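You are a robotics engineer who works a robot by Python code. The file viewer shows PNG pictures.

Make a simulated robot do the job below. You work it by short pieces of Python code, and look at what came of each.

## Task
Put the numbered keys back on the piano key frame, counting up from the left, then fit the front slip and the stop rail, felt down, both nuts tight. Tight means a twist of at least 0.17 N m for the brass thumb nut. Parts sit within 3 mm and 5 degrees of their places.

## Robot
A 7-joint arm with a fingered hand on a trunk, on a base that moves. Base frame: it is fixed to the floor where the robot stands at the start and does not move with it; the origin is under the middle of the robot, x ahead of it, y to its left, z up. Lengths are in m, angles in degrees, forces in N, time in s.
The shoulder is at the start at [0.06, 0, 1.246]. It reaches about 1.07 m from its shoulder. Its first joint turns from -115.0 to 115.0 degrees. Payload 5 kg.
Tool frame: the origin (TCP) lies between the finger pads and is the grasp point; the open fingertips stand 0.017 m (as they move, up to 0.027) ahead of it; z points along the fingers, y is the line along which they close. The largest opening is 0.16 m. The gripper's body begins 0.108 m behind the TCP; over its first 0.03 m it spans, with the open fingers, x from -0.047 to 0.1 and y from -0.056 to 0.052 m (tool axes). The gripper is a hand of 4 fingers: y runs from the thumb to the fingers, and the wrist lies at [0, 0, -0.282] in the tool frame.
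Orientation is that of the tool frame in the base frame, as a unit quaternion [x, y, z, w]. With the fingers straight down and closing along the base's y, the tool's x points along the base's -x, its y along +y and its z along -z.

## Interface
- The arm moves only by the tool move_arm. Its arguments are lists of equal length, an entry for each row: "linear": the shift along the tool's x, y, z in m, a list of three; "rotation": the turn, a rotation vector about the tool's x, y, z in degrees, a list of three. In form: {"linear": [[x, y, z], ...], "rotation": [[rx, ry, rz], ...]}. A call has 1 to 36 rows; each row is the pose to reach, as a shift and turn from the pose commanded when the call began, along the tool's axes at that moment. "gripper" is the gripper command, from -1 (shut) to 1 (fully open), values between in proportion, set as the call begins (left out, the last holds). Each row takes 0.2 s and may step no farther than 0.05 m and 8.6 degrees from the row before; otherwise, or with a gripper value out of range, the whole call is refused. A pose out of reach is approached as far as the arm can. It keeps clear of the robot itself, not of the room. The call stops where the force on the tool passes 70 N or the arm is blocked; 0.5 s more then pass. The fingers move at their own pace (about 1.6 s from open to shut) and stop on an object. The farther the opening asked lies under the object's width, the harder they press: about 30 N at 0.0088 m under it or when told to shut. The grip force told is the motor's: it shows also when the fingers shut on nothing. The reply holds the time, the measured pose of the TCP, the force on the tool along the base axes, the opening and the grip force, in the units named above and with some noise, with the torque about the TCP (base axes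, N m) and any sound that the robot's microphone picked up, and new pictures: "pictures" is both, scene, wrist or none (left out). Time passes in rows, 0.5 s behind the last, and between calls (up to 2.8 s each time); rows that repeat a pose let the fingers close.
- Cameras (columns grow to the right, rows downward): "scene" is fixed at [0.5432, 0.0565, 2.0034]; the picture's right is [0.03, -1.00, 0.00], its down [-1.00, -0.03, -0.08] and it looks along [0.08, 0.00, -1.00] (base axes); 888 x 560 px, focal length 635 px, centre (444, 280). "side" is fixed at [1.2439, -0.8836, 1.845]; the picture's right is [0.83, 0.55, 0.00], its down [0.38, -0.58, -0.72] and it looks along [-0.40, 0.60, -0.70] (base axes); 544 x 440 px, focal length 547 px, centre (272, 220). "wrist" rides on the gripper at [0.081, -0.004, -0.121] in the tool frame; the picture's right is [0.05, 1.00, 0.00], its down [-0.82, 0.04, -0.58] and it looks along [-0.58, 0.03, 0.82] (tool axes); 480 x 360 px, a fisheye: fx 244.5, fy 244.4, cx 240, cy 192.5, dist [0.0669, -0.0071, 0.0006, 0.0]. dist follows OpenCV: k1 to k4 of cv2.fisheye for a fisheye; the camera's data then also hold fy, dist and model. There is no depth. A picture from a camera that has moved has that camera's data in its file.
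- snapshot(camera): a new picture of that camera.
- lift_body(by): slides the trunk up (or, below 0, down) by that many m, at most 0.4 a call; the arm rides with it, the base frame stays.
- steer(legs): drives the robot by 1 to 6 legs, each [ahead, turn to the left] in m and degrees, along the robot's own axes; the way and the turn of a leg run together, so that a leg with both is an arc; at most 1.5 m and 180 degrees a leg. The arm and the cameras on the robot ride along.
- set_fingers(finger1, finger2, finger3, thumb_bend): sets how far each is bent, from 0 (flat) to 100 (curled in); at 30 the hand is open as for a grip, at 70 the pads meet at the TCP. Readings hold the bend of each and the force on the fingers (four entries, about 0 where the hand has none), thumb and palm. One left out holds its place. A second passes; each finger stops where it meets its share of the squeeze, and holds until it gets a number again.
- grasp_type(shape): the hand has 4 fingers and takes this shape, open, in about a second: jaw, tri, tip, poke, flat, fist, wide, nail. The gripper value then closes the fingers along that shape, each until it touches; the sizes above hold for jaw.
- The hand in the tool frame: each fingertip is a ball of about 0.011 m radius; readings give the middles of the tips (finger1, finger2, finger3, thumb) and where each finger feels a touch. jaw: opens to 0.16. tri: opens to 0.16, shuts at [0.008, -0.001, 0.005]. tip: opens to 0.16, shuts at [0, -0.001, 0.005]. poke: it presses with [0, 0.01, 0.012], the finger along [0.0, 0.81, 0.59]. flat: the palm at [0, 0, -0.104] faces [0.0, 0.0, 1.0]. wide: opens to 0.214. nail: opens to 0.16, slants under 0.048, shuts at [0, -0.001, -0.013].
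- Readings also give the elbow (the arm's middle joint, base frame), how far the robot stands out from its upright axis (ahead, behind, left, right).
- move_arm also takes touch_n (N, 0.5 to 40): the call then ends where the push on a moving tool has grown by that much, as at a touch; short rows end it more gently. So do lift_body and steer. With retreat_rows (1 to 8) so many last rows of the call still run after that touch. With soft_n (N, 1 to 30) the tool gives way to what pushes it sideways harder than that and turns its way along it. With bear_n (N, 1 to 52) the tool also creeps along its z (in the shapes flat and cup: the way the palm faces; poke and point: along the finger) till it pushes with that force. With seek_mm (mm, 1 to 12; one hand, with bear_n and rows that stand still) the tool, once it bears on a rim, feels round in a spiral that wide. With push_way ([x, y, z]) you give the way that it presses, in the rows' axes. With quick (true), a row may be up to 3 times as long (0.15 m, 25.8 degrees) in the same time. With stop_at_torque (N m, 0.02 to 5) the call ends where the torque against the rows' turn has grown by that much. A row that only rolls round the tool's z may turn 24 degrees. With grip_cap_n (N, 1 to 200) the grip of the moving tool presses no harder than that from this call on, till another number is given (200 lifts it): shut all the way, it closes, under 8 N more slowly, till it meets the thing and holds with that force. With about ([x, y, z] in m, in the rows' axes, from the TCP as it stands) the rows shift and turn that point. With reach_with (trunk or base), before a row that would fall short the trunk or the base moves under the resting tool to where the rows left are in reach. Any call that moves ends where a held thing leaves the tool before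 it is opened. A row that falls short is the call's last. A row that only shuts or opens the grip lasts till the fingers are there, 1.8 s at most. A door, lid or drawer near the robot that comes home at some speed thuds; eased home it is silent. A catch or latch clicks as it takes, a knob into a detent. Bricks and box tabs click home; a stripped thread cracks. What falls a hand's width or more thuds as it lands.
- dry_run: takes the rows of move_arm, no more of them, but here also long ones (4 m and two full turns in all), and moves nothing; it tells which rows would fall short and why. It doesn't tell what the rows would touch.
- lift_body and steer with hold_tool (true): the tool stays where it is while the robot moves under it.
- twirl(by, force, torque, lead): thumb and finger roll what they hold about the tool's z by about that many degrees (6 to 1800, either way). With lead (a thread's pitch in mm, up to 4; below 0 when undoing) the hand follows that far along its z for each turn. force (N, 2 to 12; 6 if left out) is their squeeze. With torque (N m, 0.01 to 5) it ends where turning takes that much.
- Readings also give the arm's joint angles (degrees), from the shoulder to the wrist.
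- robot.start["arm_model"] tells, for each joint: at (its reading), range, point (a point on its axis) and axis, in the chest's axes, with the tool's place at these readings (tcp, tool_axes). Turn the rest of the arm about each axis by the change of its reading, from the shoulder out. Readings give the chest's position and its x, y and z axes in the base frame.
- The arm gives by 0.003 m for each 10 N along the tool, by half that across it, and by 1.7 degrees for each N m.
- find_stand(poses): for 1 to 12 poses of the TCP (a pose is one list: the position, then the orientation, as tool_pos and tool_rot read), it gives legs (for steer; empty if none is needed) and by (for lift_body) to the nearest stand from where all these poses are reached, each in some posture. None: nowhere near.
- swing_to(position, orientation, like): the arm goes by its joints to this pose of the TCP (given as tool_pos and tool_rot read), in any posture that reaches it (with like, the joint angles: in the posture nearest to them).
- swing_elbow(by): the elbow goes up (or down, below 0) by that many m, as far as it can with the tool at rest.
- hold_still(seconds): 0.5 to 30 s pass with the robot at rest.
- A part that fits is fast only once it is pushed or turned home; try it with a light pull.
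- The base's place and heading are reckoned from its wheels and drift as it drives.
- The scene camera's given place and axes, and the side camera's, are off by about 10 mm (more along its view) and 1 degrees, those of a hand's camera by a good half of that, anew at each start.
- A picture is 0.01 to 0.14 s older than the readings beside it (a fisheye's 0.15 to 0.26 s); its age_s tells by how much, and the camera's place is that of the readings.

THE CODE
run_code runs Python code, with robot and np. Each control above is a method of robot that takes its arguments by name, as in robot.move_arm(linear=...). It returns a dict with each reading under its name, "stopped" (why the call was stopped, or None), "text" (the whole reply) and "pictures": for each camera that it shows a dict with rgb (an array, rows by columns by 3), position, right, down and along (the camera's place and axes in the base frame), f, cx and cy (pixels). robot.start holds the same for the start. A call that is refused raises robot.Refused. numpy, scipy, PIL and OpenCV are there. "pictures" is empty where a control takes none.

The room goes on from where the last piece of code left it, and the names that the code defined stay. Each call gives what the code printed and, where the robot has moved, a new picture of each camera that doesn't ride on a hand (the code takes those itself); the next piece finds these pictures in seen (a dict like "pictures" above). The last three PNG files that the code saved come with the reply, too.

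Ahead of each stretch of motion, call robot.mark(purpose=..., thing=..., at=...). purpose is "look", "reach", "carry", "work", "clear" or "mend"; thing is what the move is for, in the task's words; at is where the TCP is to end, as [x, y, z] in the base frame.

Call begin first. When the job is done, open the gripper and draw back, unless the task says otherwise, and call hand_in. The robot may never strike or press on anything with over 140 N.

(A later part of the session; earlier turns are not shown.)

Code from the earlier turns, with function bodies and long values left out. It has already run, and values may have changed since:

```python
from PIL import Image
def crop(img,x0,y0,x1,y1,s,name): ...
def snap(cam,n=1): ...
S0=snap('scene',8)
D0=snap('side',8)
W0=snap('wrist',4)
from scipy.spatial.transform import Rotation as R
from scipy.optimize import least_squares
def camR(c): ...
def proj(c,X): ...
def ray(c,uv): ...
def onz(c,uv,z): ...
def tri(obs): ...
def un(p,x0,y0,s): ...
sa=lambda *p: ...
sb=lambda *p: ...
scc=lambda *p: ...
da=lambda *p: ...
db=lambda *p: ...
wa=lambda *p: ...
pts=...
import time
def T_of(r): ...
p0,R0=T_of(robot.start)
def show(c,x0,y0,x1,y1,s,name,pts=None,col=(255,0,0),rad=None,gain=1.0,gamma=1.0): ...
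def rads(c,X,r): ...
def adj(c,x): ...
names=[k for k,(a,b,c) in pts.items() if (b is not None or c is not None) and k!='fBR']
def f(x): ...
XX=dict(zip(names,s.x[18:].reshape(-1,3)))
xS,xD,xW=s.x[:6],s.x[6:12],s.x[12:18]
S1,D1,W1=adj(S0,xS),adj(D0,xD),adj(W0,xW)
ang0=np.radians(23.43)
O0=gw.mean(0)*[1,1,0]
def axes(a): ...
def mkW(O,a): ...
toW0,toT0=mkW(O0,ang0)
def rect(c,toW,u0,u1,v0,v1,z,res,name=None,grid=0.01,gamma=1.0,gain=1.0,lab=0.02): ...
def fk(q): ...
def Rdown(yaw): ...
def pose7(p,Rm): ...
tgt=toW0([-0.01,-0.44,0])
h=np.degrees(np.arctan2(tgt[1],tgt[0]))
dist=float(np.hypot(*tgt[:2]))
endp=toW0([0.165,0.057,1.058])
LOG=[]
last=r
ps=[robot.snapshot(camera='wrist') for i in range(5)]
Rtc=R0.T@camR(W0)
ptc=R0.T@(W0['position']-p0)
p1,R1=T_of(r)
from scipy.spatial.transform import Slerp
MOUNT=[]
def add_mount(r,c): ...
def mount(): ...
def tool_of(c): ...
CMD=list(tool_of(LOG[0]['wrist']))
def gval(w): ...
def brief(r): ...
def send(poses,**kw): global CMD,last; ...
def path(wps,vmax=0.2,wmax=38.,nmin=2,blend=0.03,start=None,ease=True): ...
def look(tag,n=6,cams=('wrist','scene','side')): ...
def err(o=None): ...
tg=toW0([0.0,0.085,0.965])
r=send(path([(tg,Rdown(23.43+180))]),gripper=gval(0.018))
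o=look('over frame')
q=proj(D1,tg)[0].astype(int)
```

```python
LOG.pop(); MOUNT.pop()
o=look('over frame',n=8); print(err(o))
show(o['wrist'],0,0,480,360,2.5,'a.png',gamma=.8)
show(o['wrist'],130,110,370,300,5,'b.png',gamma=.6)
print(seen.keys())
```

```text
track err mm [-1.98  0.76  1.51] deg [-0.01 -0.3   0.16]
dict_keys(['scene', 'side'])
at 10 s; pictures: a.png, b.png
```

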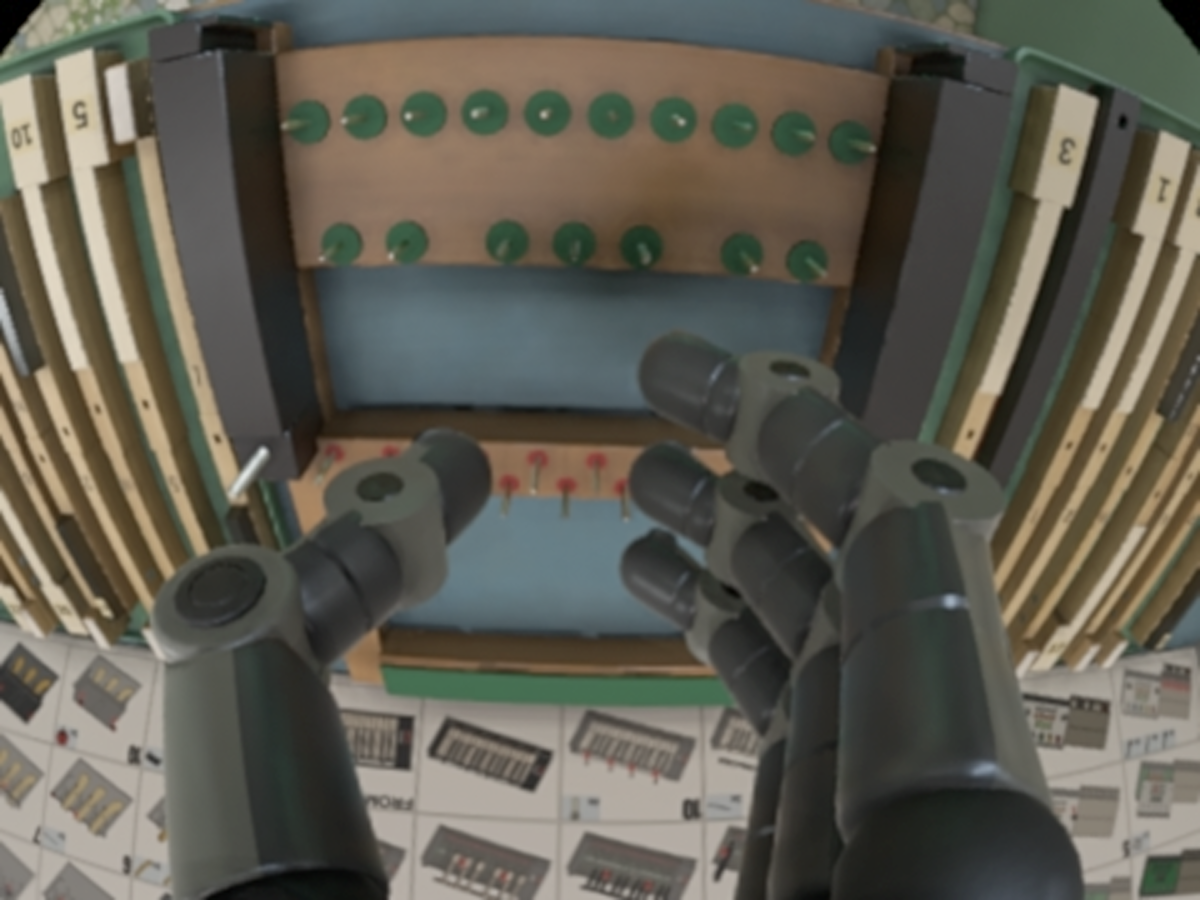

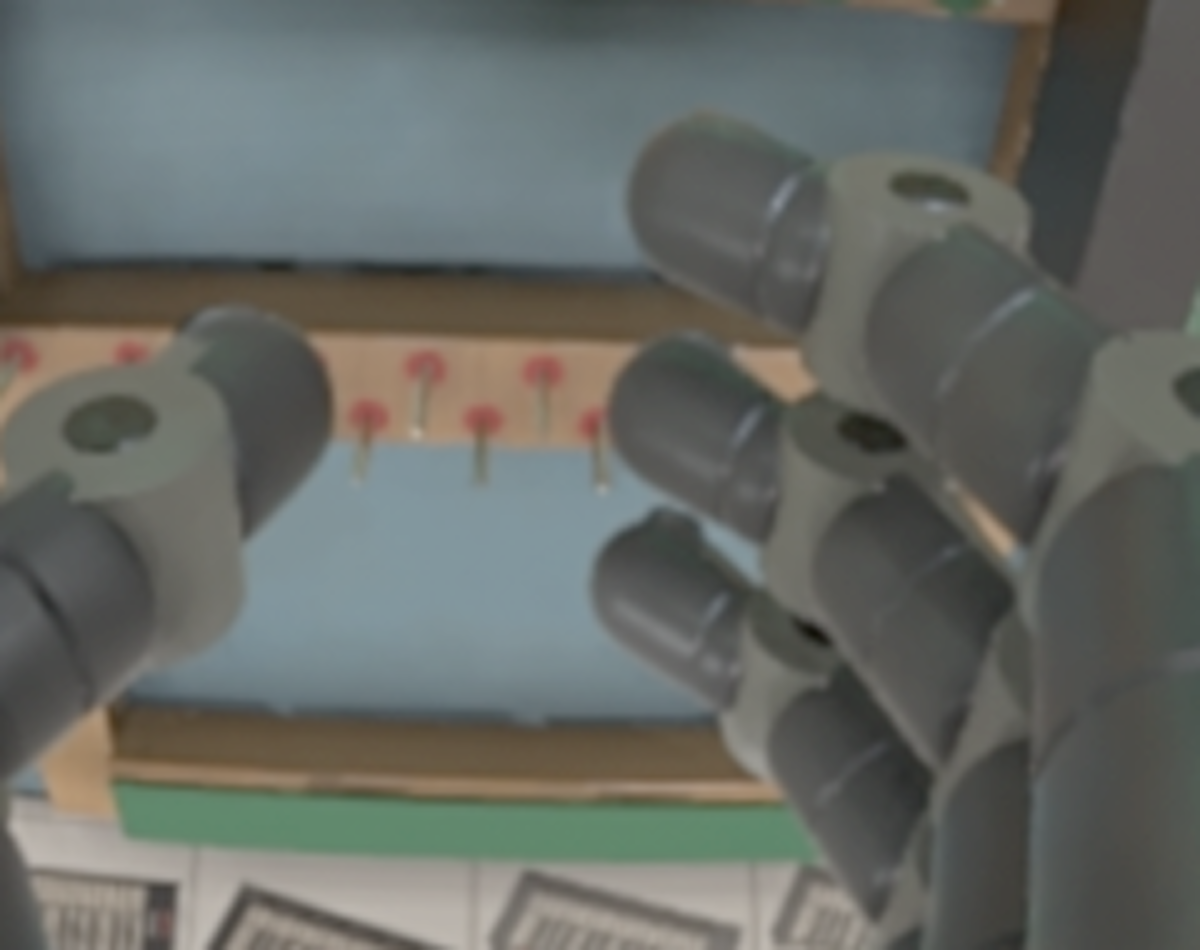

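```python
from scipy.ndimage import map_coordinates, gaussian_filter
WH=[1,3,5,6,8,10,12,13,15,17]; BL=[2,4,7,9,11,14,16]
KU={}
for k in range(1,6): KU[k]=-0.1175+0.0141*(k-.5); KU[k+12]=0.047+0.0141*(k-.5)
for k in range(6,13): KU[k]=-0.047+0.094/7*(k-5.5)
FU={k:-0.10575+0.0235*i for i,k in enumerate(WH)}; FU.update({k:KU[k] for k in BL})
# parameters of the frame: origin x,y, angle, z green, z red, v black front, v white balance, v black balance
G=dict(ox=O0[0],oy=O0[1],a=ang0,zg=0.843,zr=0.85,vbf=0.0515,vwb=0.148,vbb=0.162)
def fr(G): return mkW(np.array([G['ox'],G['oy'],0]),G['a'])
def featT(G,n):
    t,k=n
    if t=='g': return np.array([FU[k],0 if k in WH else G['vbf'],G['zg']])
    if t=='r': return np.array([KU[k],G['vwb'] if k in WH else G['vbb'],G['zr']])
def samp(c,X,ch=None):
    p=proj(c,X); im=c['rgb'].astype(np.float32)
    out=np.stack([map_coordinates(im[:,:,k],[p[:,1],p[:,0]],order=1,mode='nearest') for k in range(3)],-1)
    ok=(p[:,0]>1)&(p[:,1]>1)&(p[:,0]<im.shape[1]-2)&(p[:,1]<im.shape[0]-2)
    return out,ok
c1=[(308,121),(365,116),(424,113),(485,112),(547,113),(611,115),(674,119),(735,125),(793,133),(849,143)]
c0=[(679,158),(722,163),(765,170),(806,177),(845,184),(883,191),(919,199),(953,207),(985,215),(1015,224)]
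OBS=[]  # (view, feature, uv, sigma)
for k,a,b in zip(WH[::-1],c0,c1): OBS+=[(0,('g',k),wa(*a),1.),(1,('g',k),wa(*b),1.)]
for k,a,b in zip(BL[::-1],[(684,251),(733,256),(803,267),(845,273),(886,280),(944,290),(980,297)],[(342,243),(407,241),(507,241),(574,242),(641,246),(741,253),(806,260)]): OBS+=[(0,('g',k),wa(*a),1.),(1,('g',k),wa(*b),1.)]
for k,a in {17:(334,454),10:(538,458),8:(597,461),11:(509,483),9:(567,485)}.items(): OBS.append((1,('r',k),wa(*a),1.))
for k,a in {17:(641,411),15:(688,415),13:(732,419),12:(754,421),10:(795,424),8:(835,428),6:(872,431),16:(663,433),14:(707,435),11:(770,441)}.items(): OBS.append((0,('r',k),wa(*a),1.))
for k,a in zip(WH,[(440,969),(488,950),(536,930),(583,911),(631,891),(679,872),(726,853),(773,834),(821,815),(868,796)]): OBS.append(('S',('g',k),sb(*a),.4))
for k,a in zip(BL,[(418,857),(475,834),(559,801),(613,779),(667,757),(750,723),(806,701)]): OBS.append(('S',('g',k),sb(*a),.4))
for k,a in {1:(310,672),3:(368,649),5:(426,627),6:(454,616),8:(509,593),10:(563,572),12:(617,550),13:(645,539),15:(702,516),17:(759,493),2:(328,633),4:(385,610),7:(470,577),9:(524,554),11:(578,533),14:(661,499),16:(718,477)}.items(): OBS.append(('S',('r',k),sb(*a),.4))
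for n in names:
    if n[0]=='g': continue
    OBS+=[('S',('p',n),pts[n][0],.4),('D',('p',n),pts[n][1],.4)]
for n,k in {'gb1':2,'gb6':14,'gb3':7,'gw1':1,'gw5':8}.items(): OBS.append(('D',('g',k),pts[n][1],.4))
for n,a in {'h7':(526,395),'h5':(461,362),'h10':(403,363),'h2':(356,381),'h14':(314,407),'h6':(271,357),'h15':(228,393),'h11':(181,379),'h13':(149,402)}.items(): OBS.append((0,('p',n),wa(*a),.5))
for n,a in {'h7':(218,438),'h5':(145,404),'h10':(98,409),'h2':(66,431),'railh1':(1123,121),'h3':(970,434),'h1':(1071,444),'h8':(1100,445)}.items(): OBS.append((1,('p',n),wa(*a),.5))
for n,a in {'h9':(207,629),'h12':(365,697),'h4':(425,641),'h17':(466,588),'h16':(565,587),'h8':(646,591),'h1':(705,566),'h3':(855,511)}.items():
    OBS.append(('S',('p',n),sa(*a),.4)); XX[n]=onz(S1,sa(*a),0.8457)[0]
PT={n:XX[n].copy() for n in XX if n[0]!='g'}
CAL=dict(S=xS.copy(),D=xD.copy(),W=xW.copy())
def cam(v,CAL_=None):
    C=CAL_ or CAL
    if v=='S': return adj(S0,C['S'])
    if v=='D': return adj(D0,C['D'])
    return adj(LOG[v]['wrist'],C['W'])
def bundle(verbose=True,fixW=False):
    gk=list(G); pk=[n for n in PT if any(o[1]==('p',n) for o in OBS)]
    views=sorted({o[0] for o in OBS},key=str); byv={v:[o for o in OBS if o[0]==v] for v in views}
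    def unp(x):
        g=dict(zip(gk,x[:len(gk)])); n=len(gk); C=dict(S=x[n:n+6],D=x[n+6:n+12],W=CAL['W'] if fixW else x[n+12:n+18]); return g,C,dict(zip(pk,x[n+18:].reshape(-1,3)))
    def f(x,split=False):
        g,C,Pn=unp(x); tw=fr(g)[0]; r=[]; d={}
        for v in views:
            X=np.array([Pn[o[1][1]] if o[1][0]=='p' else tw(featT(g,o[1])) for o in byv[v]])
            e=proj(cam(v,C),X)-np.array([o[2] for o in byv[v]]); d[v]=e
            r.append((e/np.array([o[3] for o in byv[v]])[:,None]).ravel())
        if split: return d
        for grp in ([n for n in pk if n[0]=='h'],['nut1','nut2'],['railh1','railh2']):
            z=np.array([Pn[k][2] for k in grp]); r.append((z-z.mean())/0.0002)
        sg=np.array([.02,.02,.015,.015,.015,.03]); r+= [C['S']/sg,C['D']/sg,x[len(gk)+12:len(gk)+18]/np.array([.006,.006,.008,.01,.01,.01])]
        return np.concatenate(r)
    x0=np.r_[[G[k] for k in gk],CAL['S'],CAL['D'],CAL['W'],np.ravel([PT[n] for n in pk])]
    s=least_squares(f,x0,loss='soft_l1',f_scale=1.5,x_scale=0.001)
    g,C,Pn=unp(s.x); G.update(g); CAL.update(C); PT.update(Pn)
    cov=np.linalg.inv(s.jac.T@s.jac); sd=np.sqrt(np.diag(cov))
    global toW,toT; toW,toT=fr(G)
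    if verbose:
        print('cost',round(s.cost,1),'n',len(s.fun)); print({k:(round(G[k],5),round(e,5)) for k,e in zip(gk,sd)},np.degrees(G['a']))
        print('W',CAL['W']*1000,'sd',sd[len(gk)+12:len(gk)+18]*1000); print('S',CAL['S']*1000)
        print({v:round(float(np.sqrt((e**2).mean())),2) for v,e in f(s.x,True).items()})
bundle()
for n in PT: print(n,np.round(toT(PT[n])*1000,1))
```

```text
cost 22.3 n 321
{'ox': (np.float64(0.59974), np.float64(0.00572)), 'oy': (np.float64(-0.05138), np.float64(0.00566)), 'a': (np.float64(0.40464), np.float64(0.00465)), 'zg': (np.float64(0.84012), np.float64(0.0064)), 'zr': (np.float64(0.85398), np.float64(0.00647)), 'vbf': (np.float64(0.05077), np.float64(0.00028)), 'vwb': (np.float64(0.1466), np.float64(0.00042)), 'vbb': (np.float64(0.16058), np.float64(0.00046))} 23.184159542774196
W [-0.4451  2.8581  0.5461  5.3941  5.6145 11.0852] sd [5.4753 5.6578 6.6241 6.2475 2.762  3.9383]
S [-4.2133  2.1667  2.2848 27.8492  4.9663  8.3532]
{0: 0.34, 1: 0.34, 'D': 0.17, 'S': 0.13}
nut1 [-493.6  -27.6  836.1]
nut2 [-340.2  -18.6  836.1]
h7 [182.2 146.6 841.8]
h5 [222.1 126.2 841.8]
h10 [258.3 128.5 841.8]
h2 [290.8 142.5 841.8]
h14 [323.2 162.2 841.8]
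h6 [348.  127.1 841.8]
h15 [386.7 153.2 841.8]
h11 [423.6 144.2 841.8]
h13 [457.8 162.9 841.9]
fBL [-147.9  346.   836.2]
railh1 [-239.3  -40.   841. ]
railh2 [-236.8  228.8  841. ]
h9 [-498.   186.5  841.8]
h12 [-441.9  130.9  841.8]
h4 [-408.   144.5  841.8]
h17 [-382.4  160.2  841.8]
h16 [-340.4  143.9  841.8]
h8 [-306.1  128.5  841.8]
h1 [-278.3  129.   841.9]
h3 [-205.2  127.5  841.8]
at 10 s; pictures: none, as the robot has not moved
```

```python
def camT(x=None):
    Rm,pm=mount(); c=dict(W0); c['position']=pm; c['right'],c['down'],c['along']=Rm.T
    return adj(c,CAL['W'] if x is None else x)
cT=camT(); print(cT['position'])
def row3(pix,x0=None):
    def f(p): 
        xx=p[0] if x0 is None else x0
        return (proj(cT,[[xx-0.03*i,p[1],p[2]] for i in range(len(pix))])-np.array(pix)).ravel()
    s=least_squares(f,[0.03,0.03,0]); return s.x,np.round(s.fun,1)
u5=lambda *p:un(p,130,110,5)
print('tips',row3([u5(705,193),u5(682,405),u5(655,582)]))
print('caps',row3([u5(930,187),u5(872,432),u5(812,630)]))
print('tips open',row3([wa(935,388),wa(900,487),wa(868,566)]))
c=dict(cT); c['rgb']=LOG[0]['wrist']['rgb']
tp=np.array([[.03,.0903,.006],[0,.0903,.006],[-.03,.0903,.006],[0,-.0921,.0044]])
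a=show(c,320,120,440,250,6,None,proj(c,tp),rad=rads(c,tp,.011),gamma=.6); b=show(c,50,120,130,250,6,None,proj(c,tp),rad=rads(c,tp,.011),gamma=.6)
Image.fromarray(np.hstack([b,a])).save('a.png')
```

```text
[ 0.0778 -0.0036 -0.1226]
tips (array([0.0203, 0.0182, 0.0051]), array([ 0.2, -0.2, -0.5,  0.4,  0.3, -0.3]))
caps (array([ 0.0322,  0.036 , -0.0164]), array([-0.9, -0.5, -0.5,  0.6,  1.7, -0. ]))
tips open (array([0.0209, 0.0843, 0.0044]), array([-0.2,  0.1,  0.1, -0.4,  0.1,  0.3]))
at 10 s; pictures: a.png
```

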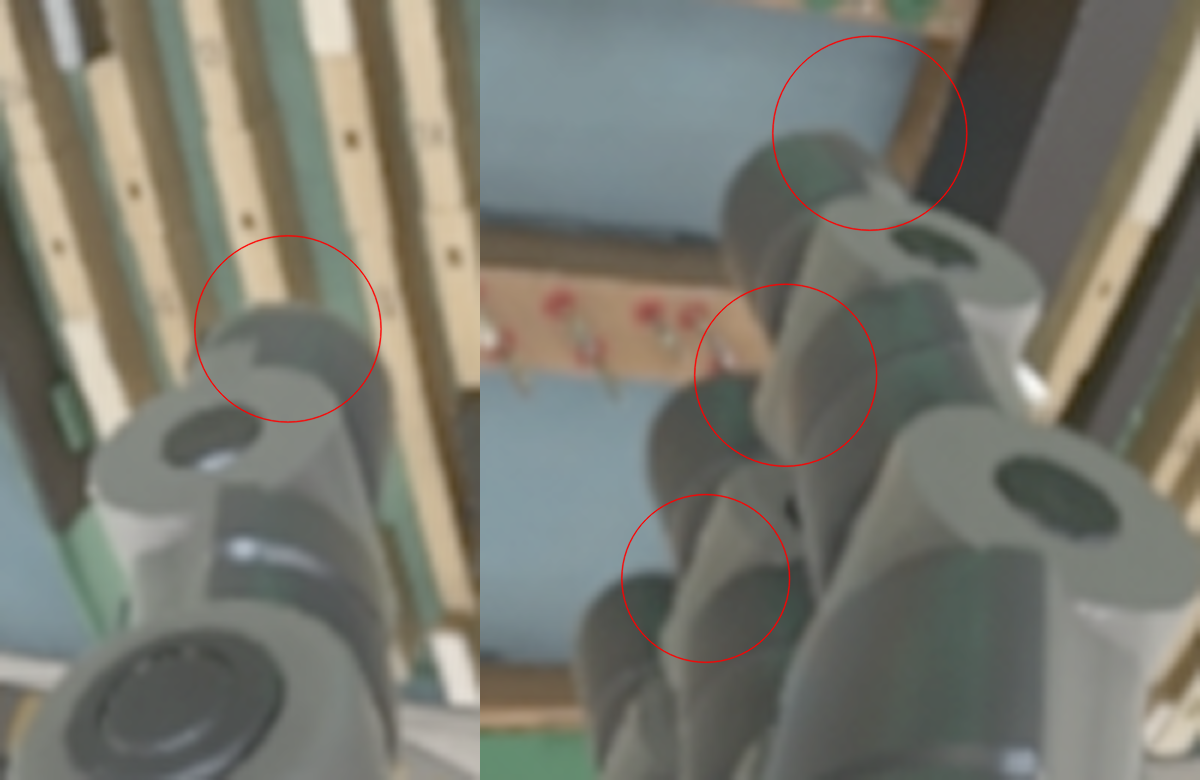

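```python
TIPOBS=[(np.array([.03,.0903,.0063]),un((807-480,216),320,120,6),1.5),(np.array([0,.0903,.0063]),un((723-480,452),320,120,6),1.5),(np.array([-.03,.0903,.0063]),un((648-480,645),320,120,6),1.5),(np.array([0,-.0921,.0044]),un((298,395),50,120,6),1.5)]
import inspect
def bundle(verbose=True,fixW=False,extra=None):
    gk=list(G); pk=[n for n in PT if any(o[1]==('p',n) for o in OBS)]
    views=sorted({o[0] for o in OBS},key=str); byv={v:[o for o in OBS if o[0]==v] for v in views}
    def unp(x):
        g=dict(zip(gk,x[:len(gk)])); n=len(gk); C=dict(S=x[n:n+6],D=x[n+6:n+12],W=CAL['W'] if fixW else x[n+12:n+18]); return g,C,dict(zip(pk,x[n+18:].reshape(-1,3)))
    cT0=camT(np.zeros(6))
    def f(x,split=False):
        g,C,Pn=unp(x); tw=fr(g)[0]; r=[]; d={}
        for v in views:
            X=np.array([Pn[o[1][1]] if o[1][0]=='p' else tw(featT(g,o[1])) for o in byv[v]])
            e=proj(cam(v,C),X)-np.array([o[2] for o in byv[v]]); d[v]=e
            r.append((e/np.array([o[3] for o in byv[v]])[:,None]).ravel())
        e=proj(adj(cT0,C['W']),[t[0] for t in TIPOBS])-np.array([t[1] for t in TIPOBS]); d['tips']=e
        r.append((e/np.array([t[2] for t in TIPOBS])[:,None]).ravel())
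        if split: return d
        for grp in ([n for n in pk if n[0]=='h'],['nut1','nut2'],['railh1','railh2']):
            z=np.array([Pn[k][2] for k in grp]); r.append((z-z.mean())/0.0002)
        sg=np.array([.02,.02,.015,.015,.015,.03]); r+= [C['S']/sg,C['D']/sg,x[len(gk)+12:len(gk)+18]/np.array([.006,.006,.008,.01,.01,.01])]
        if extra: r.append(np.atleast_1d(extra(g,C,Pn)))
        return np.concatenate(r)
    x0=np.r_[[G[k] for k in gk],CAL['S'],CAL['D'],CAL['W'],np.ravel([PT[n] for n in pk])]
    s=least_squares(f,x0,loss='soft_l1',f_scale=1.5,x_scale=0.001)
    g,C,Pn=unp(s.x); G.update(g); CAL.update(C); PT.update(Pn)
    cov=np.linalg.inv(s.jac.T@s.jac); sd=np.sqrt(np.diag(cov))
    global toW,toT; toW,toT=fr(G)
    if verbose:
        print('cost',round(s.cost,1),'n',len(s.fun)); print(' '.join('%s=%.5f(%.5f)'%(k,G[k],e) for k,e in zip(gk,sd)),np.degrees(G['a']))
        print('W',CAL['W']*1000,'sd',sd[len(gk)+12:len(gk)+18]*1000,'cam in tool',camT()['position'])
        print({v:round(float(np.sqrt((e**2).mean())),2) for v,e in f(s.x,True).items()})
bundle()
ZT=np.mean([PT[n][2] for n in PT if n[0]=='h']); print(ZT)
REV={9,17,7,14,15,13}
def edges(c,p,d,z,svals,halfw,search=0.0025,sig=None,minc=12):
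    """centre and width of a bright strip at stations s along d from p (table coords)"""
    n=np.array([d[1],-d[0]]); ts=np.arange(-halfw-search-0.002,halfw+search+0.002,0.0001); out=[]
    for s_ in svals:
        ss=s_+np.linspace(-0.004,0.004,9)
        Q=p[None,None,:2]+ss[:,None,None]*d[None,None,:]+ts[None,:,None]*n[None,None,:]
        Q=np.concatenate([Q,np.full(Q.shape[:2]+(1,),z)],-1).reshape(-1,3)
        v,ok=samp(c,toW(Q))
        if not ok.all(): continue
        pr=v[:,0].reshape(len(ss),-1).mean(0); gr=np.gradient(gaussian_filter(pr,sig or 5))*10
        e=[]
        for sgn in(-1,1):
            m=np.abs(ts-sgn*halfw)<search; gg=np.where(m,-sgn*gr,-1e9); i=gg.argmax()
            w=np.clip(-sgn*gr-0.5*gg[i],0,None)*(np.abs(ts-ts[i])<0.002)
            e.append(((w*ts).sum()/max(w.sum(),1e-9),gg[i]))
        if min(e[0][1],e[1][1])>minc: out.append((s_,(e[0][0]+e[1][0])/2,e[1][0]-e[0][0]))
    return np.array(out)
def linefit(E):
    w=np.ones(len(E))
    for i in range(8):
        a=np.polyfit(E[:,0],E[:,1],1,w=w); rr=E[:,1]-np.polyval(a,E[:,0]); w=1/np.sqrt(1+(rr/0.0002)**2)
    return a,rr
KEY={}
cS=cam('S')
for k in range(1,18):
    h=toT(PT['h%d'%k]); d=np.array([0,-1. if k in REV else 1.])
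    step=0.028 if k in WH else 0.014
    for it in range(2):
        Eb=edges(cS,h,d,ZT,[s_ for s_ in np.arange(step+0.03,step+0.13,0.008)],0.0055)
        Ef=edges(cS,h,d,ZT,list(np.arange(-0.115,-0.008,0.008) if k in WH else [-0.034,-0.026,-0.018,-0.01]),0.0063)
        E=np.vstack([Eb,Ef]); a,rr=linefit(E); n=np.array([d[1],-d[0]])
        h=h+np.r_[n*a[1],0]; d=d+n*a[0]; d/=np.linalg.norm(d)
    KEY[k]=dict(h=h,d=d)
    print(k,np.round(h*1000,1),'yaw %.2f'%np.degrees(np.arctan(-d[0]/d[1])),'hole du %.2f'%((toT(PT['h%d'%k])-h)[0]*1000),'w %.1f %.1f'%(np.median(Eb[:,2])*1000,np.median(Ef[:,2])*1000),'rms %.2f'%(np.std(rr)*1000))
```

```text
cost 25.8 n 329
ox=0.58869(0.00113) oy=-0.05304(0.00091) a=0.40698(0.00401) zg=0.84144(0.00123) zr=0.85553(0.00146) vbf=0.05081(0.00028) vwb=0.14669(0.00042) vbb=0.16069(0.00046) 23.3184313012583
W [ 2.9513 -5.7019 -7.1464  2.1034  7.1485  9.1974] sd [0.876  0.9626 1.2008 5.4669 2.5599 3.3523] cam in tool [ 0.0894 -0.0008 -0.124 ]
{0: 0.37, 1: 0.34, 'D': 0.17, 'S': 0.13, 'tips': 0.89}
0.84334689557016
1 [-278.   129.1  843.4] yaw -0.45 hole du -0.45 w 10.3 13.0 rms 0.07
2 [291.2 142.6 843.3] yaw 0.33 hole du -0.17 w 10.4 13.0 rms 0.07
3 [-205.3  127.6  843.4] yaw -0.91 hole du -0.07 w 10.4 13.0 rms 0.09
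4 [-408.2  144.7  843.3] yaw -0.79 hole du 0.04 w 10.3 12.9 rms 0.06
5 [222.2 126.3 843.3] yaw 0.14 hole du 0.13 w 10.4 13.2 rms 0.10
6 [348.4 127.2 843.3] yaw 0.41 hole du -0.19 w 10.4 12.5 rms 0.14
7 [182.4 146.7 843.3] yaw 0.77 hole du -0.01 w 10.3 12.3 rms 0.07
8 [-307.   128.6  843.3] yaw -0.94 hole du 0.76 w 10.5 12.3 rms 0.09
9 [-497.8  186.7  843.3] yaw 0.08 hole du -0.28 w 10.3 12.2 rms 0.08
10 [258.4 128.6 843.3] yaw 0.45 hole du 0.08 w 10.4 12.4 rms 0.13
11 [423.8 144.2 843.4] yaw 0.25 hole du 0.19 w 10.5 12.3 rms 0.06
12 [-442.4  131.   843.3] yaw -0.92 hole du 0.29 w 10.3 12.2 rms 0.13
13 [458.7 162.9 843.4] yaw 0.44 hole du -0.48 w 10.5 13.3 rms 0.20
14 [323.2 162.3 843.4] yaw 0.83 hole du 0.24 w 10.4 12.9 rms 0.05
15 [387.3 153.2 843.4] yaw 0.06 hole du -0.28 w 10.4 13.3 rms 0.17
16 [-340.6  144.   843.3] yaw -0.85 hole du 0.02 w 10.4 12.8 rms 0.05
17 [-382.4  160.3  843.3] yaw -0.67 hole du -0.08 w 10.3 13.0 rms 0.10
at 10 s; pictures: none, as the robot has not moved
```

```python
def Rkey(d,roll=0.,pitch=0.):
    """tool x points against d (table coords: d = way from the key's front to its back); roll about tool x, pitch about tool y"""
    U,V=axes(G['a']); w=-(U*d[0]+V*d[1]); Rm=Rdown(np.degrees(np.arctan2(w[1],w[0])))
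    return Rm@R.from_rotvec([0,pitch,0],degrees=True).as_matrix()@R.from_rotvec([roll,0,0],degrees=True).as_matrix()
def fl(p): return [float(a) for a in p]
K=KEY[1]; g=K['h']+np.r_[K['d']*0.064,0]
pre=toW(g+[0,0,0.017+0.03])
via=toW([-0.16,0.16,0.955])
r=send(path([(via,Rkey(K['d'])),(pre,Rkey(K['d']))],blend=0.06),gripper=gval(0.0135))
print(r['text']); print(err())
```

```text
time_s: 12.6
tool_pos: [0.6564, 0.2798, 0.8927]
tool_rot: [-0.197, 0.98, 0.002, -0.001]
contact_force: [0.4, 0.7, 0.8]
wrist_torque: [0.01, -0.02, 0.0]
grip_width: 0.0146
gripper_force: 0.1
shape: jaw
bend: [66.0, 66.0, 66.0, 66.0]
finger forces: [0.1, 0.0, 0.1, 0.1, 0.0, 0.1]
fingertips: [[0.0295, 0.0177, 0.0054], [-0.0003, 0.0187, 0.0054], [-0.0303, 0.018, 0.0062], [0.0003, -0.0198, 0.0037]]
joint angles: [-26.7, 54.9, -5.2, 82.8, -6.3, 49.6, -81.9]
elbow: [0.4471, 0.0716, 1.4361]
joints allow a turn about the tool's z of: [310.0, -110.0]
trunk travel left (down, up): [-0.855, 0.135]
robot x, y, heading: [0.1787, -0.2201, 25.0]
stands out: [0.704, 0.302, 0.345, 0.345]
chest position: [0.1793, -0.2183, 1.2466]
chest axes: [[0.9059, 0.4236, 0.0], [-0.4236, 0.9059, -0.0002], [-0.0001, 0.0002, 1.0]]
track err mm [-0.71  1.19 -1.38] deg [-0.18  0.07  0.17]
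at 13 s; pictures: scene, side
```

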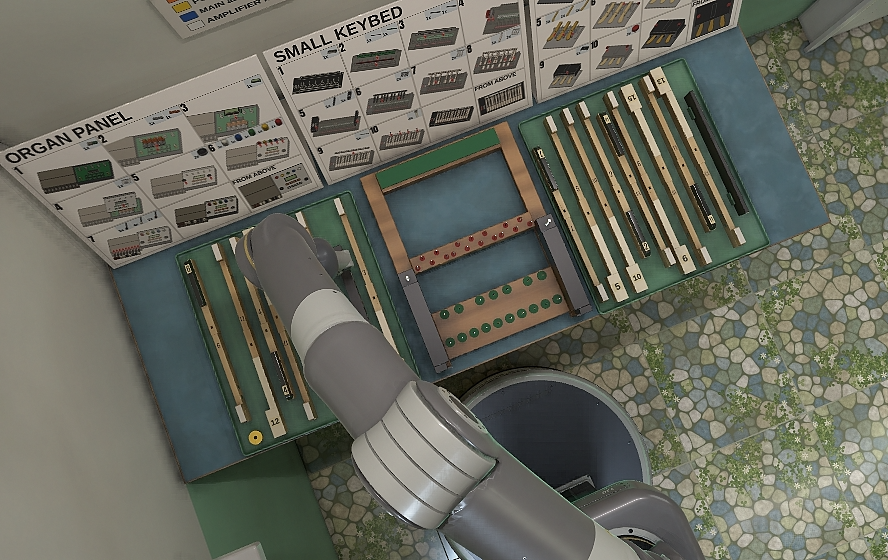

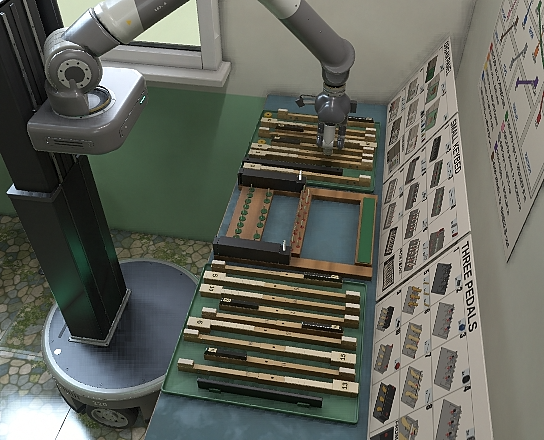

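```python
o=look('above key 1',n=8); print(err(o)); print(np.round(toT(tool_of(o['wrist'])[0])*1000,1))
c=cam(len(LOG)-1)
show(c,0,0,480,360,2.5,'a.png',proj(c,[PT[n] for n in PT]),gamma=.8)
rect(c,toW,-0.40,-0.15,0.06,0.34,ZT,0.00025,'b.png',gamma=.8)
```

```text
track err mm [-0.71  1.19 -1.38] deg [-0.18  0.07  0.17]
[-278.7  193.8  891.8]
at 13 s; pictures: a.png, b.png
```

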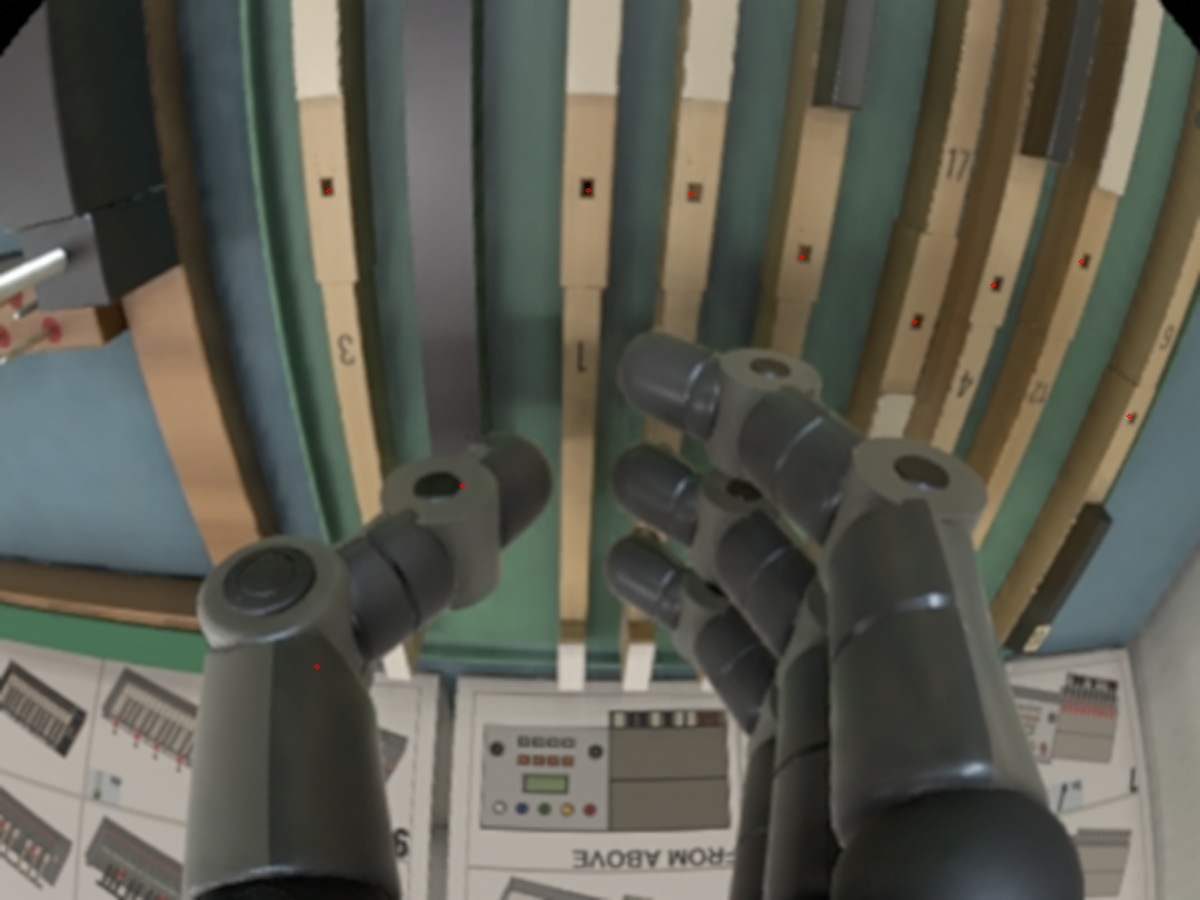

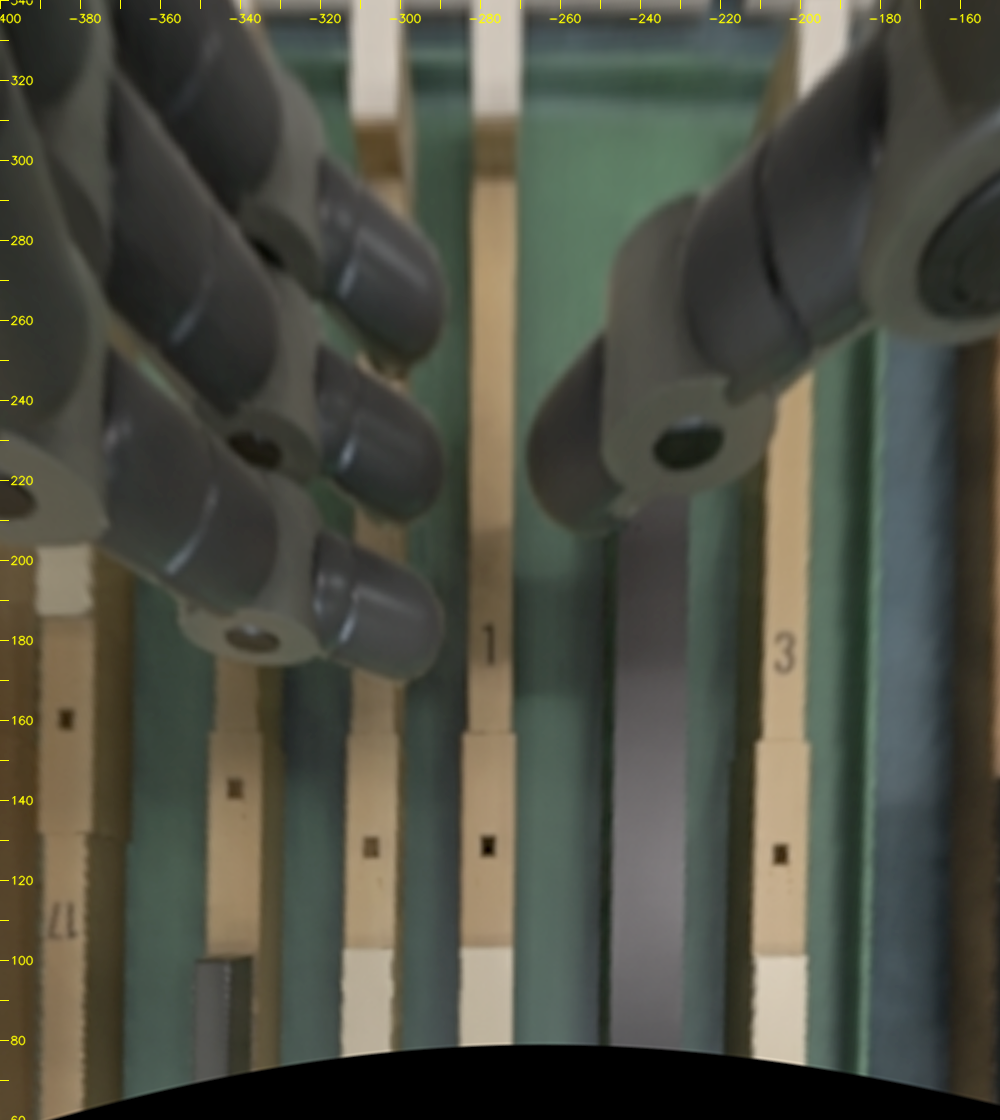

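```python
def hole_at(c,X,rad=0.0042,nrm=None):
    """centroid of the dark hole near world point X (in the horizontal plane through X)"""
    X=np.array(X,float); U,V=axes(G['a']); a=np.arange(-0.0046,0.00461,0.0002); b=np.arange(-0.006,0.00601,0.0002)
    A,B=np.meshgrid(a,b)
    for it in range(4):
        v,ok=samp(c,X+A.reshape(-1,1)*U+B.reshape(-1,1)*V)
        if not ok.all(): return None
        I=v[:,0].reshape(A.shape); m=(np.abs(A)<rad*0.9)&(np.abs(B)<rad*1.2)
        bg=np.percentile(I[m],80); lo=I[m].min()
        if bg-lo<18: return None
        w=np.clip(bg-I-0.3*(bg-lo),0,0.35*(bg-lo))*m
        X=X+U*(w*A).sum()/w.sum()+V*(w*B).sum()/w.sum()
    return X
def felt_at(c,X,kind):
    """centre of a round felt near X by its rim"""
    X=np.array(X,float); U,V=axes(G['a']); r0=0.0087 if kind=='g' else 0.0046
    th=np.linspace(0,2*np.pi,48,endpoint=False); rs=np.arange(r0-0.003,r0+0.003,0.0001); rr=r0
    for it in range(3):
        D=np.cos(th)[:,None]*U+np.sin(th)[:,None]*V
        v,ok=samp(c,(X+D[:,None,:]*rs[None,:,None]).reshape(-1,3))
        if not ok.all(): return None
        v=v.reshape(len(th),len(rs),3); I=v[:,:,0] if kind=='g' else v[:,:,1]
        g=np.gradient(gaussian_filter(I,(0,4),mode='nearest'),axis=1); i=g.argmax(1); gm=g.max(1)
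        w=np.clip(g-0.5*gm[:,None],0,None); re=(w*rs).sum(1)/np.maximum(w.sum(1),1e-9)
        inn=v[:,5,:]; out=v[:,-5,:]
        good=(out[:,0]>1.12*out[:,1])&(out[:,0]>1.3*out[:,2])&(gm>0.35*np.percentile(gm,75))
        good&=(inn[:,1]>1.25*inn[:,0]) if kind=='g' else (inn[:,0]>1.45*inn[:,1])
        if good.sum()<20 or np.hypot(np.cos(th[good]).mean(),np.sin(th[good]).mean())>0.6: return None
        s=least_squares(lambda p:(p[0]*np.cos(th)+p[1]*np.sin(th)+p[2]-re)[good]*1000,[0,0,r0],loss='cauchy',f_scale=0.15)
        X=X+U*s.x[0]+V*s.x[1]; rr=s.x[2]
    return X,rr,np.median(np.abs(s.fun))
def setobs(v,f,uv,sg):
    global OBS; OBS=[o for o in OBS if not(o[0]==v and o[1]==f)]
    if uv is not None: OBS.append((v,f,uv,sg))
def auto_felts(v,ks=range(1,18),kinds='gr',sg=0.25,tol=0.003):
    c=cam(v); out=[]
    for kind in kinds:
        for k in ks:
            X=toW(featT(G,(kind,k))); q=felt_at(c,X,kind)
            if q is not None and np.linalg.norm(q[0]-X)<tol and q[2]<0.35:
                setobs(v,(kind,k),proj(c,q[0])[0],sg*(1.4 if kind=='r' else 1)); out.append('%s%d:%.1f'%(kind,k,q[1]*1000))
    return out
def auto_holes(v,ks,sg=0.25):
    c=cam(v); out=[]
    for k in ks:
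        X=hole_at(c,PT['h%d'%k])
        if X is not None and np.linalg.norm(X-PT['h%d'%k])<0.003: setobs(v,('p','h%d'%k),proj(c,X)[0],sg); out.append(k)
    return out
for v in('S',0,1): print(v,auto_felts(v))
print(auto_holes('S',range(1,18),.2),auto_holes(0,[7,5,10,2,14,6,15,11]),auto_holes(1,[7,5,10]),auto_holes(2,[3,1,8,16,17,4,12]))
bundle()
ZT=np.mean([PT[n][2] for n in PT if n[0]=='h']); print(ZT)
def fit_key(c,k,sb_=None,sf_=None,h=None,d=None,verbose=True):
    h=toT(PT['h%d'%k]) if h is None else h.copy(); d=KEY[k]['d'] if d is None else d; step=0.028 if k in WH else 0.014
    sb_=np.arange(step+0.03,step+0.13,0.008) if sb_ is None else sb_
    sf_=(np.arange(-0.115,-0.008,0.008) if k in WH else [-0.034,-0.026,-0.018,-0.01]) if sf_ is None else sf_
    for it in range(2):
        Eb=edges(c,h,d,h[2],sb_,0.0052); Ef=edges(c,h,d,h[2],sf_,0.0063)
        E=np.vstack([e for e in(Eb,Ef) if len(e)]); a,rr=linefit(E); n=np.array([d[1],-d[0]])
        h=h+np.r_[n*a[1],0]; d=d+n*a[0]; d/=np.linalg.norm(d)
    if verbose: print(k,np.round(h*1000,1),'yaw %.2f'%np.degrees(np.arctan(-d[0]/d[1])),'w',[round(np.median(e[:,2])*1000,1) for e in(Eb,Ef) if len(e)],'rms %.2f n %d'%(np.std(rr)*1000,len(E)))
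    return dict(h=h,d=d)
for k in range(1,18): KEY[k]=fit_key(cam('S'),k,verbose=k in(1,8,3))
K1=fit_key(cam(2),1,sb_=np.arange(0.036,0.16,0.008),sf_=[-0.04,-0.032,-0.016,-0.01,0.01,0.02])
K8=fit_key(cam(2),8,sb_=[0.034],sf_=[-0.04,-0.032,-0.016,-0.01,0.01,0.02])
print(toT(PT['railh1']),toT(PT['railh2']))
```

```text
S ['g1:8.7', 'g2:8.7', 'g3:8.8', 'g4:8.9', 'g5:8.8', 'g6:8.9', 'g7:8.9', 'g8:9.0', 'g9:8.7', 'g10:8.9', 'g11:8.9', 'g12:8.8', 'g13:8.8', 'g14:8.9', 'g15:8.8', 'g16:9.0', 'g17:8.9', 'r1:4.8', 'r2:4.7', 'r3:4.6', 'r4:4.7', 'r5:4.6', 'r6:4.7', 'r7:4.8', 'r8:4.7', 'r9:4.5', 'r10:4.8', 'r11:4.8', 'r12:4.7', 'r13:4.9', 'r14:4.8', 'r15:4.8', 'r16:4.8', 'r17:4.8']
0 ['g1:8.9', 'g3:8.8', 'g5:9.1', 'g6:9.2', 'g7:8.6', 'g8:9.1', 'g9:9.1', 'g10:9.1', 'g11:8.8', 'g12:9.0', 'g13:8.8', 'g14:8.8', 'g15:8.8', 'g16:8.6', 'g17:8.7', 'r5:4.7', 'r6:3.9', 'r7:5.1', 'r8:4.4', 'r10:4.9', 'r11:4.4', 'r12:5.0', 'r13:4.7', 'r14:4.4', 'r15:4.5', 'r16:4.1', 'r17:4.8']
1 ['g1:9.0', 'g2:9.0', 'g3:9.0', 'g4:8.8', 'g5:8.9', 'g6:8.7', 'g7:8.7', 'g8:8.7', 'g9:8.8', 'g10:8.7', 'g11:8.8', 'g12:8.8', 'g13:8.9', 'g14:8.9', 'g15:9.0', 'g16:9.0', 'g17:9.1', 'r8:4.6', 'r9:4.4', 'r10:4.7', 'r11:4.5', 'r17:4.6']
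[1, 2, 3, 4, 5, 6, 7, 8, 9, 10, 11, 12, 13, 14, 15, 16, 17] [7, 5, 10, 2, 14, 6, 15, 11] [7, 5, 10] [3, 1, 8, 16, 17, 4, 12]
cost 50.2 n 347
ox=0.59056(0.00077) oy=-0.05286(0.00083) a=0.41050(0.00129) zg=0.84088(0.00107) zr=0.85637(0.00111) vbf=0.05093(0.00011) vwb=0.14626(0.00022) vbb=0.16029(0.00026) 23.520007403644353
W [ 2.9491 -6.7924 -7.5029 -8.5698  7.3788  4.2034] sd [0.7136 0.687  1.1879 2.2125 0.823  1.2201] cam in tool [ 0.0905 -0.0009 -0.1232]
{0: 0.23, 1: 0.29, 2: 0.08, 'D': 0.19, 'S': 0.11, 'tips': 0.83}
0.8446460562539309
1 [-278.   128.4  844.7] yaw -0.17 w [np.float64(10.4), np.float64(12.9)] rms 0.07 n 27
3 [-205.4  126.4  844.6] yaw -0.72 w [np.float64(10.4), np.float64(12.9)] rms 0.10 n 27
8 [-307.   128.   844.6] yaw -0.62 w [np.float64(10.5), np.float64(12.2)] rms 0.09 n 27
1 [-277.9  128.4  844.7] yaw -0.54 w [np.float64(10.6), np.float64(12.9)] rms 0.06 n 22
8 [-306.9  128.   844.6] yaw -1.08 w [np.float64(10.6), np.float64(12.4)] rms 0.09 n 7
[-0.2389 -0.0403  0.8416] [-0.2376  0.2295  0.8416]
at 13 s; pictures: none, as the robot has not moved
```

```python
LOBS=[]  # (view,key,pixels,sigma m)
YAW={k:np.arctan(-KEY[k]['d'][0]/KEY[k]['d'][1]) for k in KEY}
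def add_line(v,k,sb_,sf_,sg=0.0003):
    global LOBS
    c=cam(v); h=toT(PT['h%d'%k]); y=YAW[k]; d=np.array([-np.sin(y),np.cos(y)])*(-1 if k in REV else 1); n=np.array([d[1],-d[0]])
    Es=[e for e in (edges(c,h,d,h[2],sb_,0.0052),edges(c,h,d,h[2],sf_,0.0063)) if len(e)]
    if not Es: return
    E=np.vstack(Es); Q=h+np.c_[E[:,:1]*d+E[:,1:2]*n,np.zeros(len(E))]
    LOBS=[l for l in LOBS if l[:2]!=(v,k)]+[(v,k,proj(c,toW(Q)),sg)]
def bundle(verbose=True,fixW=False,extra=None):
    gk=list(G); pk=[n for n in PT if any(o[1]==('p',n) for o in OBS)]; yk=sorted({l[1] for l in LOBS})
    views=sorted({o[0] for o in OBS}|{l[0] for l in LOBS},key=str); byv={v:[o for o in OBS if o[0]==v] for v in views}
    n0=len(gk)
    def unp(x):
        g=dict(zip(gk,x[:n0])); C=dict(S=x[n0:n0+6],D=x[n0+6:n0+12],W=CAL['W'] if fixW else x[n0+12:n0+18])
        return g,C,dict(zip(pk,x[n0+18+len(yk):].reshape(-1,3))),dict(zip(yk,x[n0+18:n0+18+len(yk)]))
    cT0=camT(np.zeros(6)); rl=[ray(cam(l[0]),l[2])@camR(cam(l[0])) for l in LOBS]
    def f(x,split=False):
        g,C,Pn,Y=unp(x); tw,tt=fr(g); r=[]; d={}; cs={v:cam(v,C) for v in views}; Ms={v:camR(cs[v]) for v in views}
        for v in views:
            if not byv[v]: continue
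            X=np.array([Pn[o[1][1]] if o[1][0]=='p' else tw(featT(g,o[1])) for o in byv[v]])
            e=proj(cs[v],X)-np.array([o[2] for o in byv[v]]); d[v]=e
            r.append((e/np.array([o[3] for o in byv[v]])[:,None]).ravel())
        for l,dc in zip(LOBS,rl):
            h=Pn['h%d'%l[1]]; D=dc@Ms[l[0]].T; p=cs[l[0]]['position']; Q=p+D*((h[2]-p[2])/D[:,2])[:,None]
            y=Y[l[1]]; e=(tt(Q)-tt(h))[:,:2]@np.array([np.cos(y),np.sin(y)]); r.append(e/l[3]); d[('L',l[0])]=np.r_[d.get(('L',l[0]),[]),e*1000]
        e=proj(adj(cT0,C['W']),[t[0] for t in TIPOBS])-np.array([t[1] for t in TIPOBS]); d['tips']=e
        r.append((e/np.array([t[2] for t in TIPOBS])[:,None]).ravel())
        if split: return d
        for grp in ([n for n in pk if n[0]=='h'],['nut1','nut2'],['railh1','railh2']):
            z=np.array([Pn[k][2] for k in grp]); r.append((z-z.mean())/0.0002)
        sg=np.array([.02,.02,.015,.015,.015,.03]); r+= [C['S']/sg,C['D']/sg,x[n0+12:n0+18]/np.array([.006,.006,.008,.01,.01,.01])]
        if extra: r.append(np.atleast_1d(extra(g,C,Pn)))
        return np.concatenate(r)
    x0=np.r_[[G[k] for k in gk],CAL['S'],CAL['D'],CAL['W'],[YAW[k] for k in yk],np.ravel([PT[n] for n in pk])]
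    s=least_squares(f,x0,loss='soft_l1',f_scale=1.5,x_scale=0.001,max_nfev=25)
    g,C,Pn,Y=unp(s.x); G.update(g); CAL.update(C); PT.update(Pn); YAW.update(Y)
    cov=np.linalg.inv(s.jac.T@s.jac); sd=np.sqrt(np.diag(cov))
    global toW,toT,ZT; toW,toT=fr(G); ZT=np.mean([PT[n][2] for n in PT if n[0]=='h'])
    for k in yk: KEY[k]=dict(h=toT(PT['h%d'%k]),d=np.array([-np.sin(YAW[k]),np.cos(YAW[k])])*(-1 if k in REV else 1))
    if verbose:
        print('cost',round(s.cost,1),'n',len(s.fun),'ZT %.4f'%ZT); print(' '.join('%s=%.5f(%.5f)'%(k,G[k],e) for k,e in zip(gk,sd)),np.degrees(G['a']))
        print('W',CAL['W']*1000,'sd',sd[n0+12:n0+18]*1000,'cam in tool',camT()['position'])
        print({v:round(float(np.sqrt((e**2).mean())),2) for v,e in f(s.x,True).items()})
for k in range(1,18):
    step=0.028 if k in WH else 0.014
    add_line('S',k,np.arange(step+0.03,step+0.13,0.016),np.arange(-0.115,-0.008,0.016) if k in WH else [-0.034,-0.018])
for k in (5,10): add_line(0,k,np.arange(0.06,0.16,0.016),np.arange(-0.115,-0.008,0.016))
add_line(0,7,np.arange(0.05,0.14,0.016),[-0.034,-0.018]); add_line(0,2,np.arange(0.05,0.14,0.016),[-0.034,-0.018])
add_line(2,1,np.arange(0.036,0.16,0.012),[-0.04,-0.032,-0.016,-0.01,0.01,0.02],0.0002)
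add_line(2,3,np.arange(0.036,0.1,0.012),[-0.04,-0.032,-0.016,-0.01,0.01,0.02])
t=time.time(); bundle(); print(time.time()-t)
print({k:round(np.degrees(y),2) for k,y in YAW.items()})
```

```text
cost 91.6 n 623 ZT 0.8453
ox=0.59040(0.00075) oy=-0.05302(0.00082) a=0.41027(0.00121) zg=0.84114(0.00106) zr=0.85630(0.00110) vbf=0.05092(0.00011) vwb=0.14631(0.00021) vbb=0.16032(0.00024) 23.50699510897958
W [ 2.7905 -6.4673 -7.5388 -6.9297  7.6383  4.4775] sd [0.7068 0.671  1.1776 1.9827 0.7859 1.114 ] cam in tool [ 0.0902 -0.001  -0.1234]
{0: 0.25, 1: 0.32, 2: 0.13, 'D': 0.23, 'S': 0.12, ('L', 'S'): 0.14, ('L', 0): 0.14, ('L', 2): 0.24, 'tips': 0.86}
3.5743775367736816
{1: np.float64(-0.47), 2: np.float64(0.17), 3: np.float64(-0.89), 4: np.float64(-0.7), 5: np.float64(0.06), 6: np.float64(0.26), 7: np.float64(0.77), 8: np.float64(-0.82), 9: np.float64(0.28), 10: np.float64(0.35), 11: np.float64(0.1), 12: np.float64(-0.77), 13: np.float64(0.27), 14: np.float64(0.67), 15: np.float64(-0.09), 16: np.float64(-0.78), 17: np.float64(-0.55)}
at 13 s; pictures: none, as the robot has not moved
```

```python
def meas(): 
    c=robot.snapshot(camera='wrist')['pictures']['wrist']; return tool_of(c)
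def comp(p,Rm):
    """command that lands the measured tool on (p,Rm) if the present tracking offset stays"""
    pm,Rmm=meas(); dp=pm-CMD[0]; dR=Rmm@CMD[1].T
    return p-dp,dR.T@Rm
def tipsT(r=None,c=None):
    r=r or last; p,Rm=tool_of(c or r['pictures']['wrist']); return toT(np.array(r['fingertips'])@Rm.T+p)
K1=fit_key(cam(2),1,sb_=np.arange(0.036,0.16,0.008),sf_=[-0.04,-0.032,-0.016,-0.01,0.01,0.02])
def grasp_pose(K,s,t_f,z_f,w,roll,flip=False):
    """TCP pose that puts finger 2's ball at station s, t_f from the centre line (toward the fingers' side), z_f over the key top"""
    Rm=Rkey(-K['d'] if flip else K['d'],roll); R00=Rkey(-K['d'] if flip else K['d'])
    ball=toW(K['h']+np.r_[K['d']*s,z_f])+R00[:,1]*t_f
    return ball-Rm@np.array([0,w/2+0.0108,0.0058]),Rm
pg,Rg=grasp_pose(K1,0.064,0.0142,0.0066,0.0100,-12)
robot.mark(purpose='reach',thing='key 1',at=fl(pg))
r=send(path([comp(pg+[0,0,0.007],Rg)],vmax=0.06,wmax=20),gripper=gval(0.009))
print(brief(r),r['fingertips']); print(err()); print(np.round(tipsT()*1000,1))
o=look('pre key 1',n=6); c=cam(len(LOG)-1)
show(c,0,0,480,360,2.5,'a.png',proj(c,[PT[n] for n in PT]),gamma=.8)
Kx=fit_key(c,1,sb_=np.arange(0.036,0.16,0.008),sf_=[-0.016,-0.01,0.01,0.02])
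```

```text
1 [-277.9  128.4  845.3] yaw -0.53 w [np.float64(10.5), np.float64(12.9)] rms 0.06 n 22
t=14.1 stop=None F=[0.1, -0.4, -0.3] T=[0.01, -0.03, 0.03] w=0.0091 gf=0.0 ff=[0.0, 0.0, 0.1, 0.0, 0.1, 0.0] [[0.0297, 0.0146, 0.0061], [0.0004, 0.0152, 0.0056], [-0.0306, 0.015, 0.0059], [-0.0003, -0.0176, 0.0042]]
track err mm [-0.43  1.84 -0.5 ] deg [-0.07 -0.21 -0.11]
[[-291.   162.5  857.7]
 [-291.4  191.8  858.5]
 [-291.1  222.8  858.3]
 [-259.   192.4  853.1]]
1 [-280.6  128.4  845.3] yaw -0.51 w [np.float64(10.8), np.float64(13.0)] rms 0.16 n 11
at 14 s; pictures: scene, side, a.png
```

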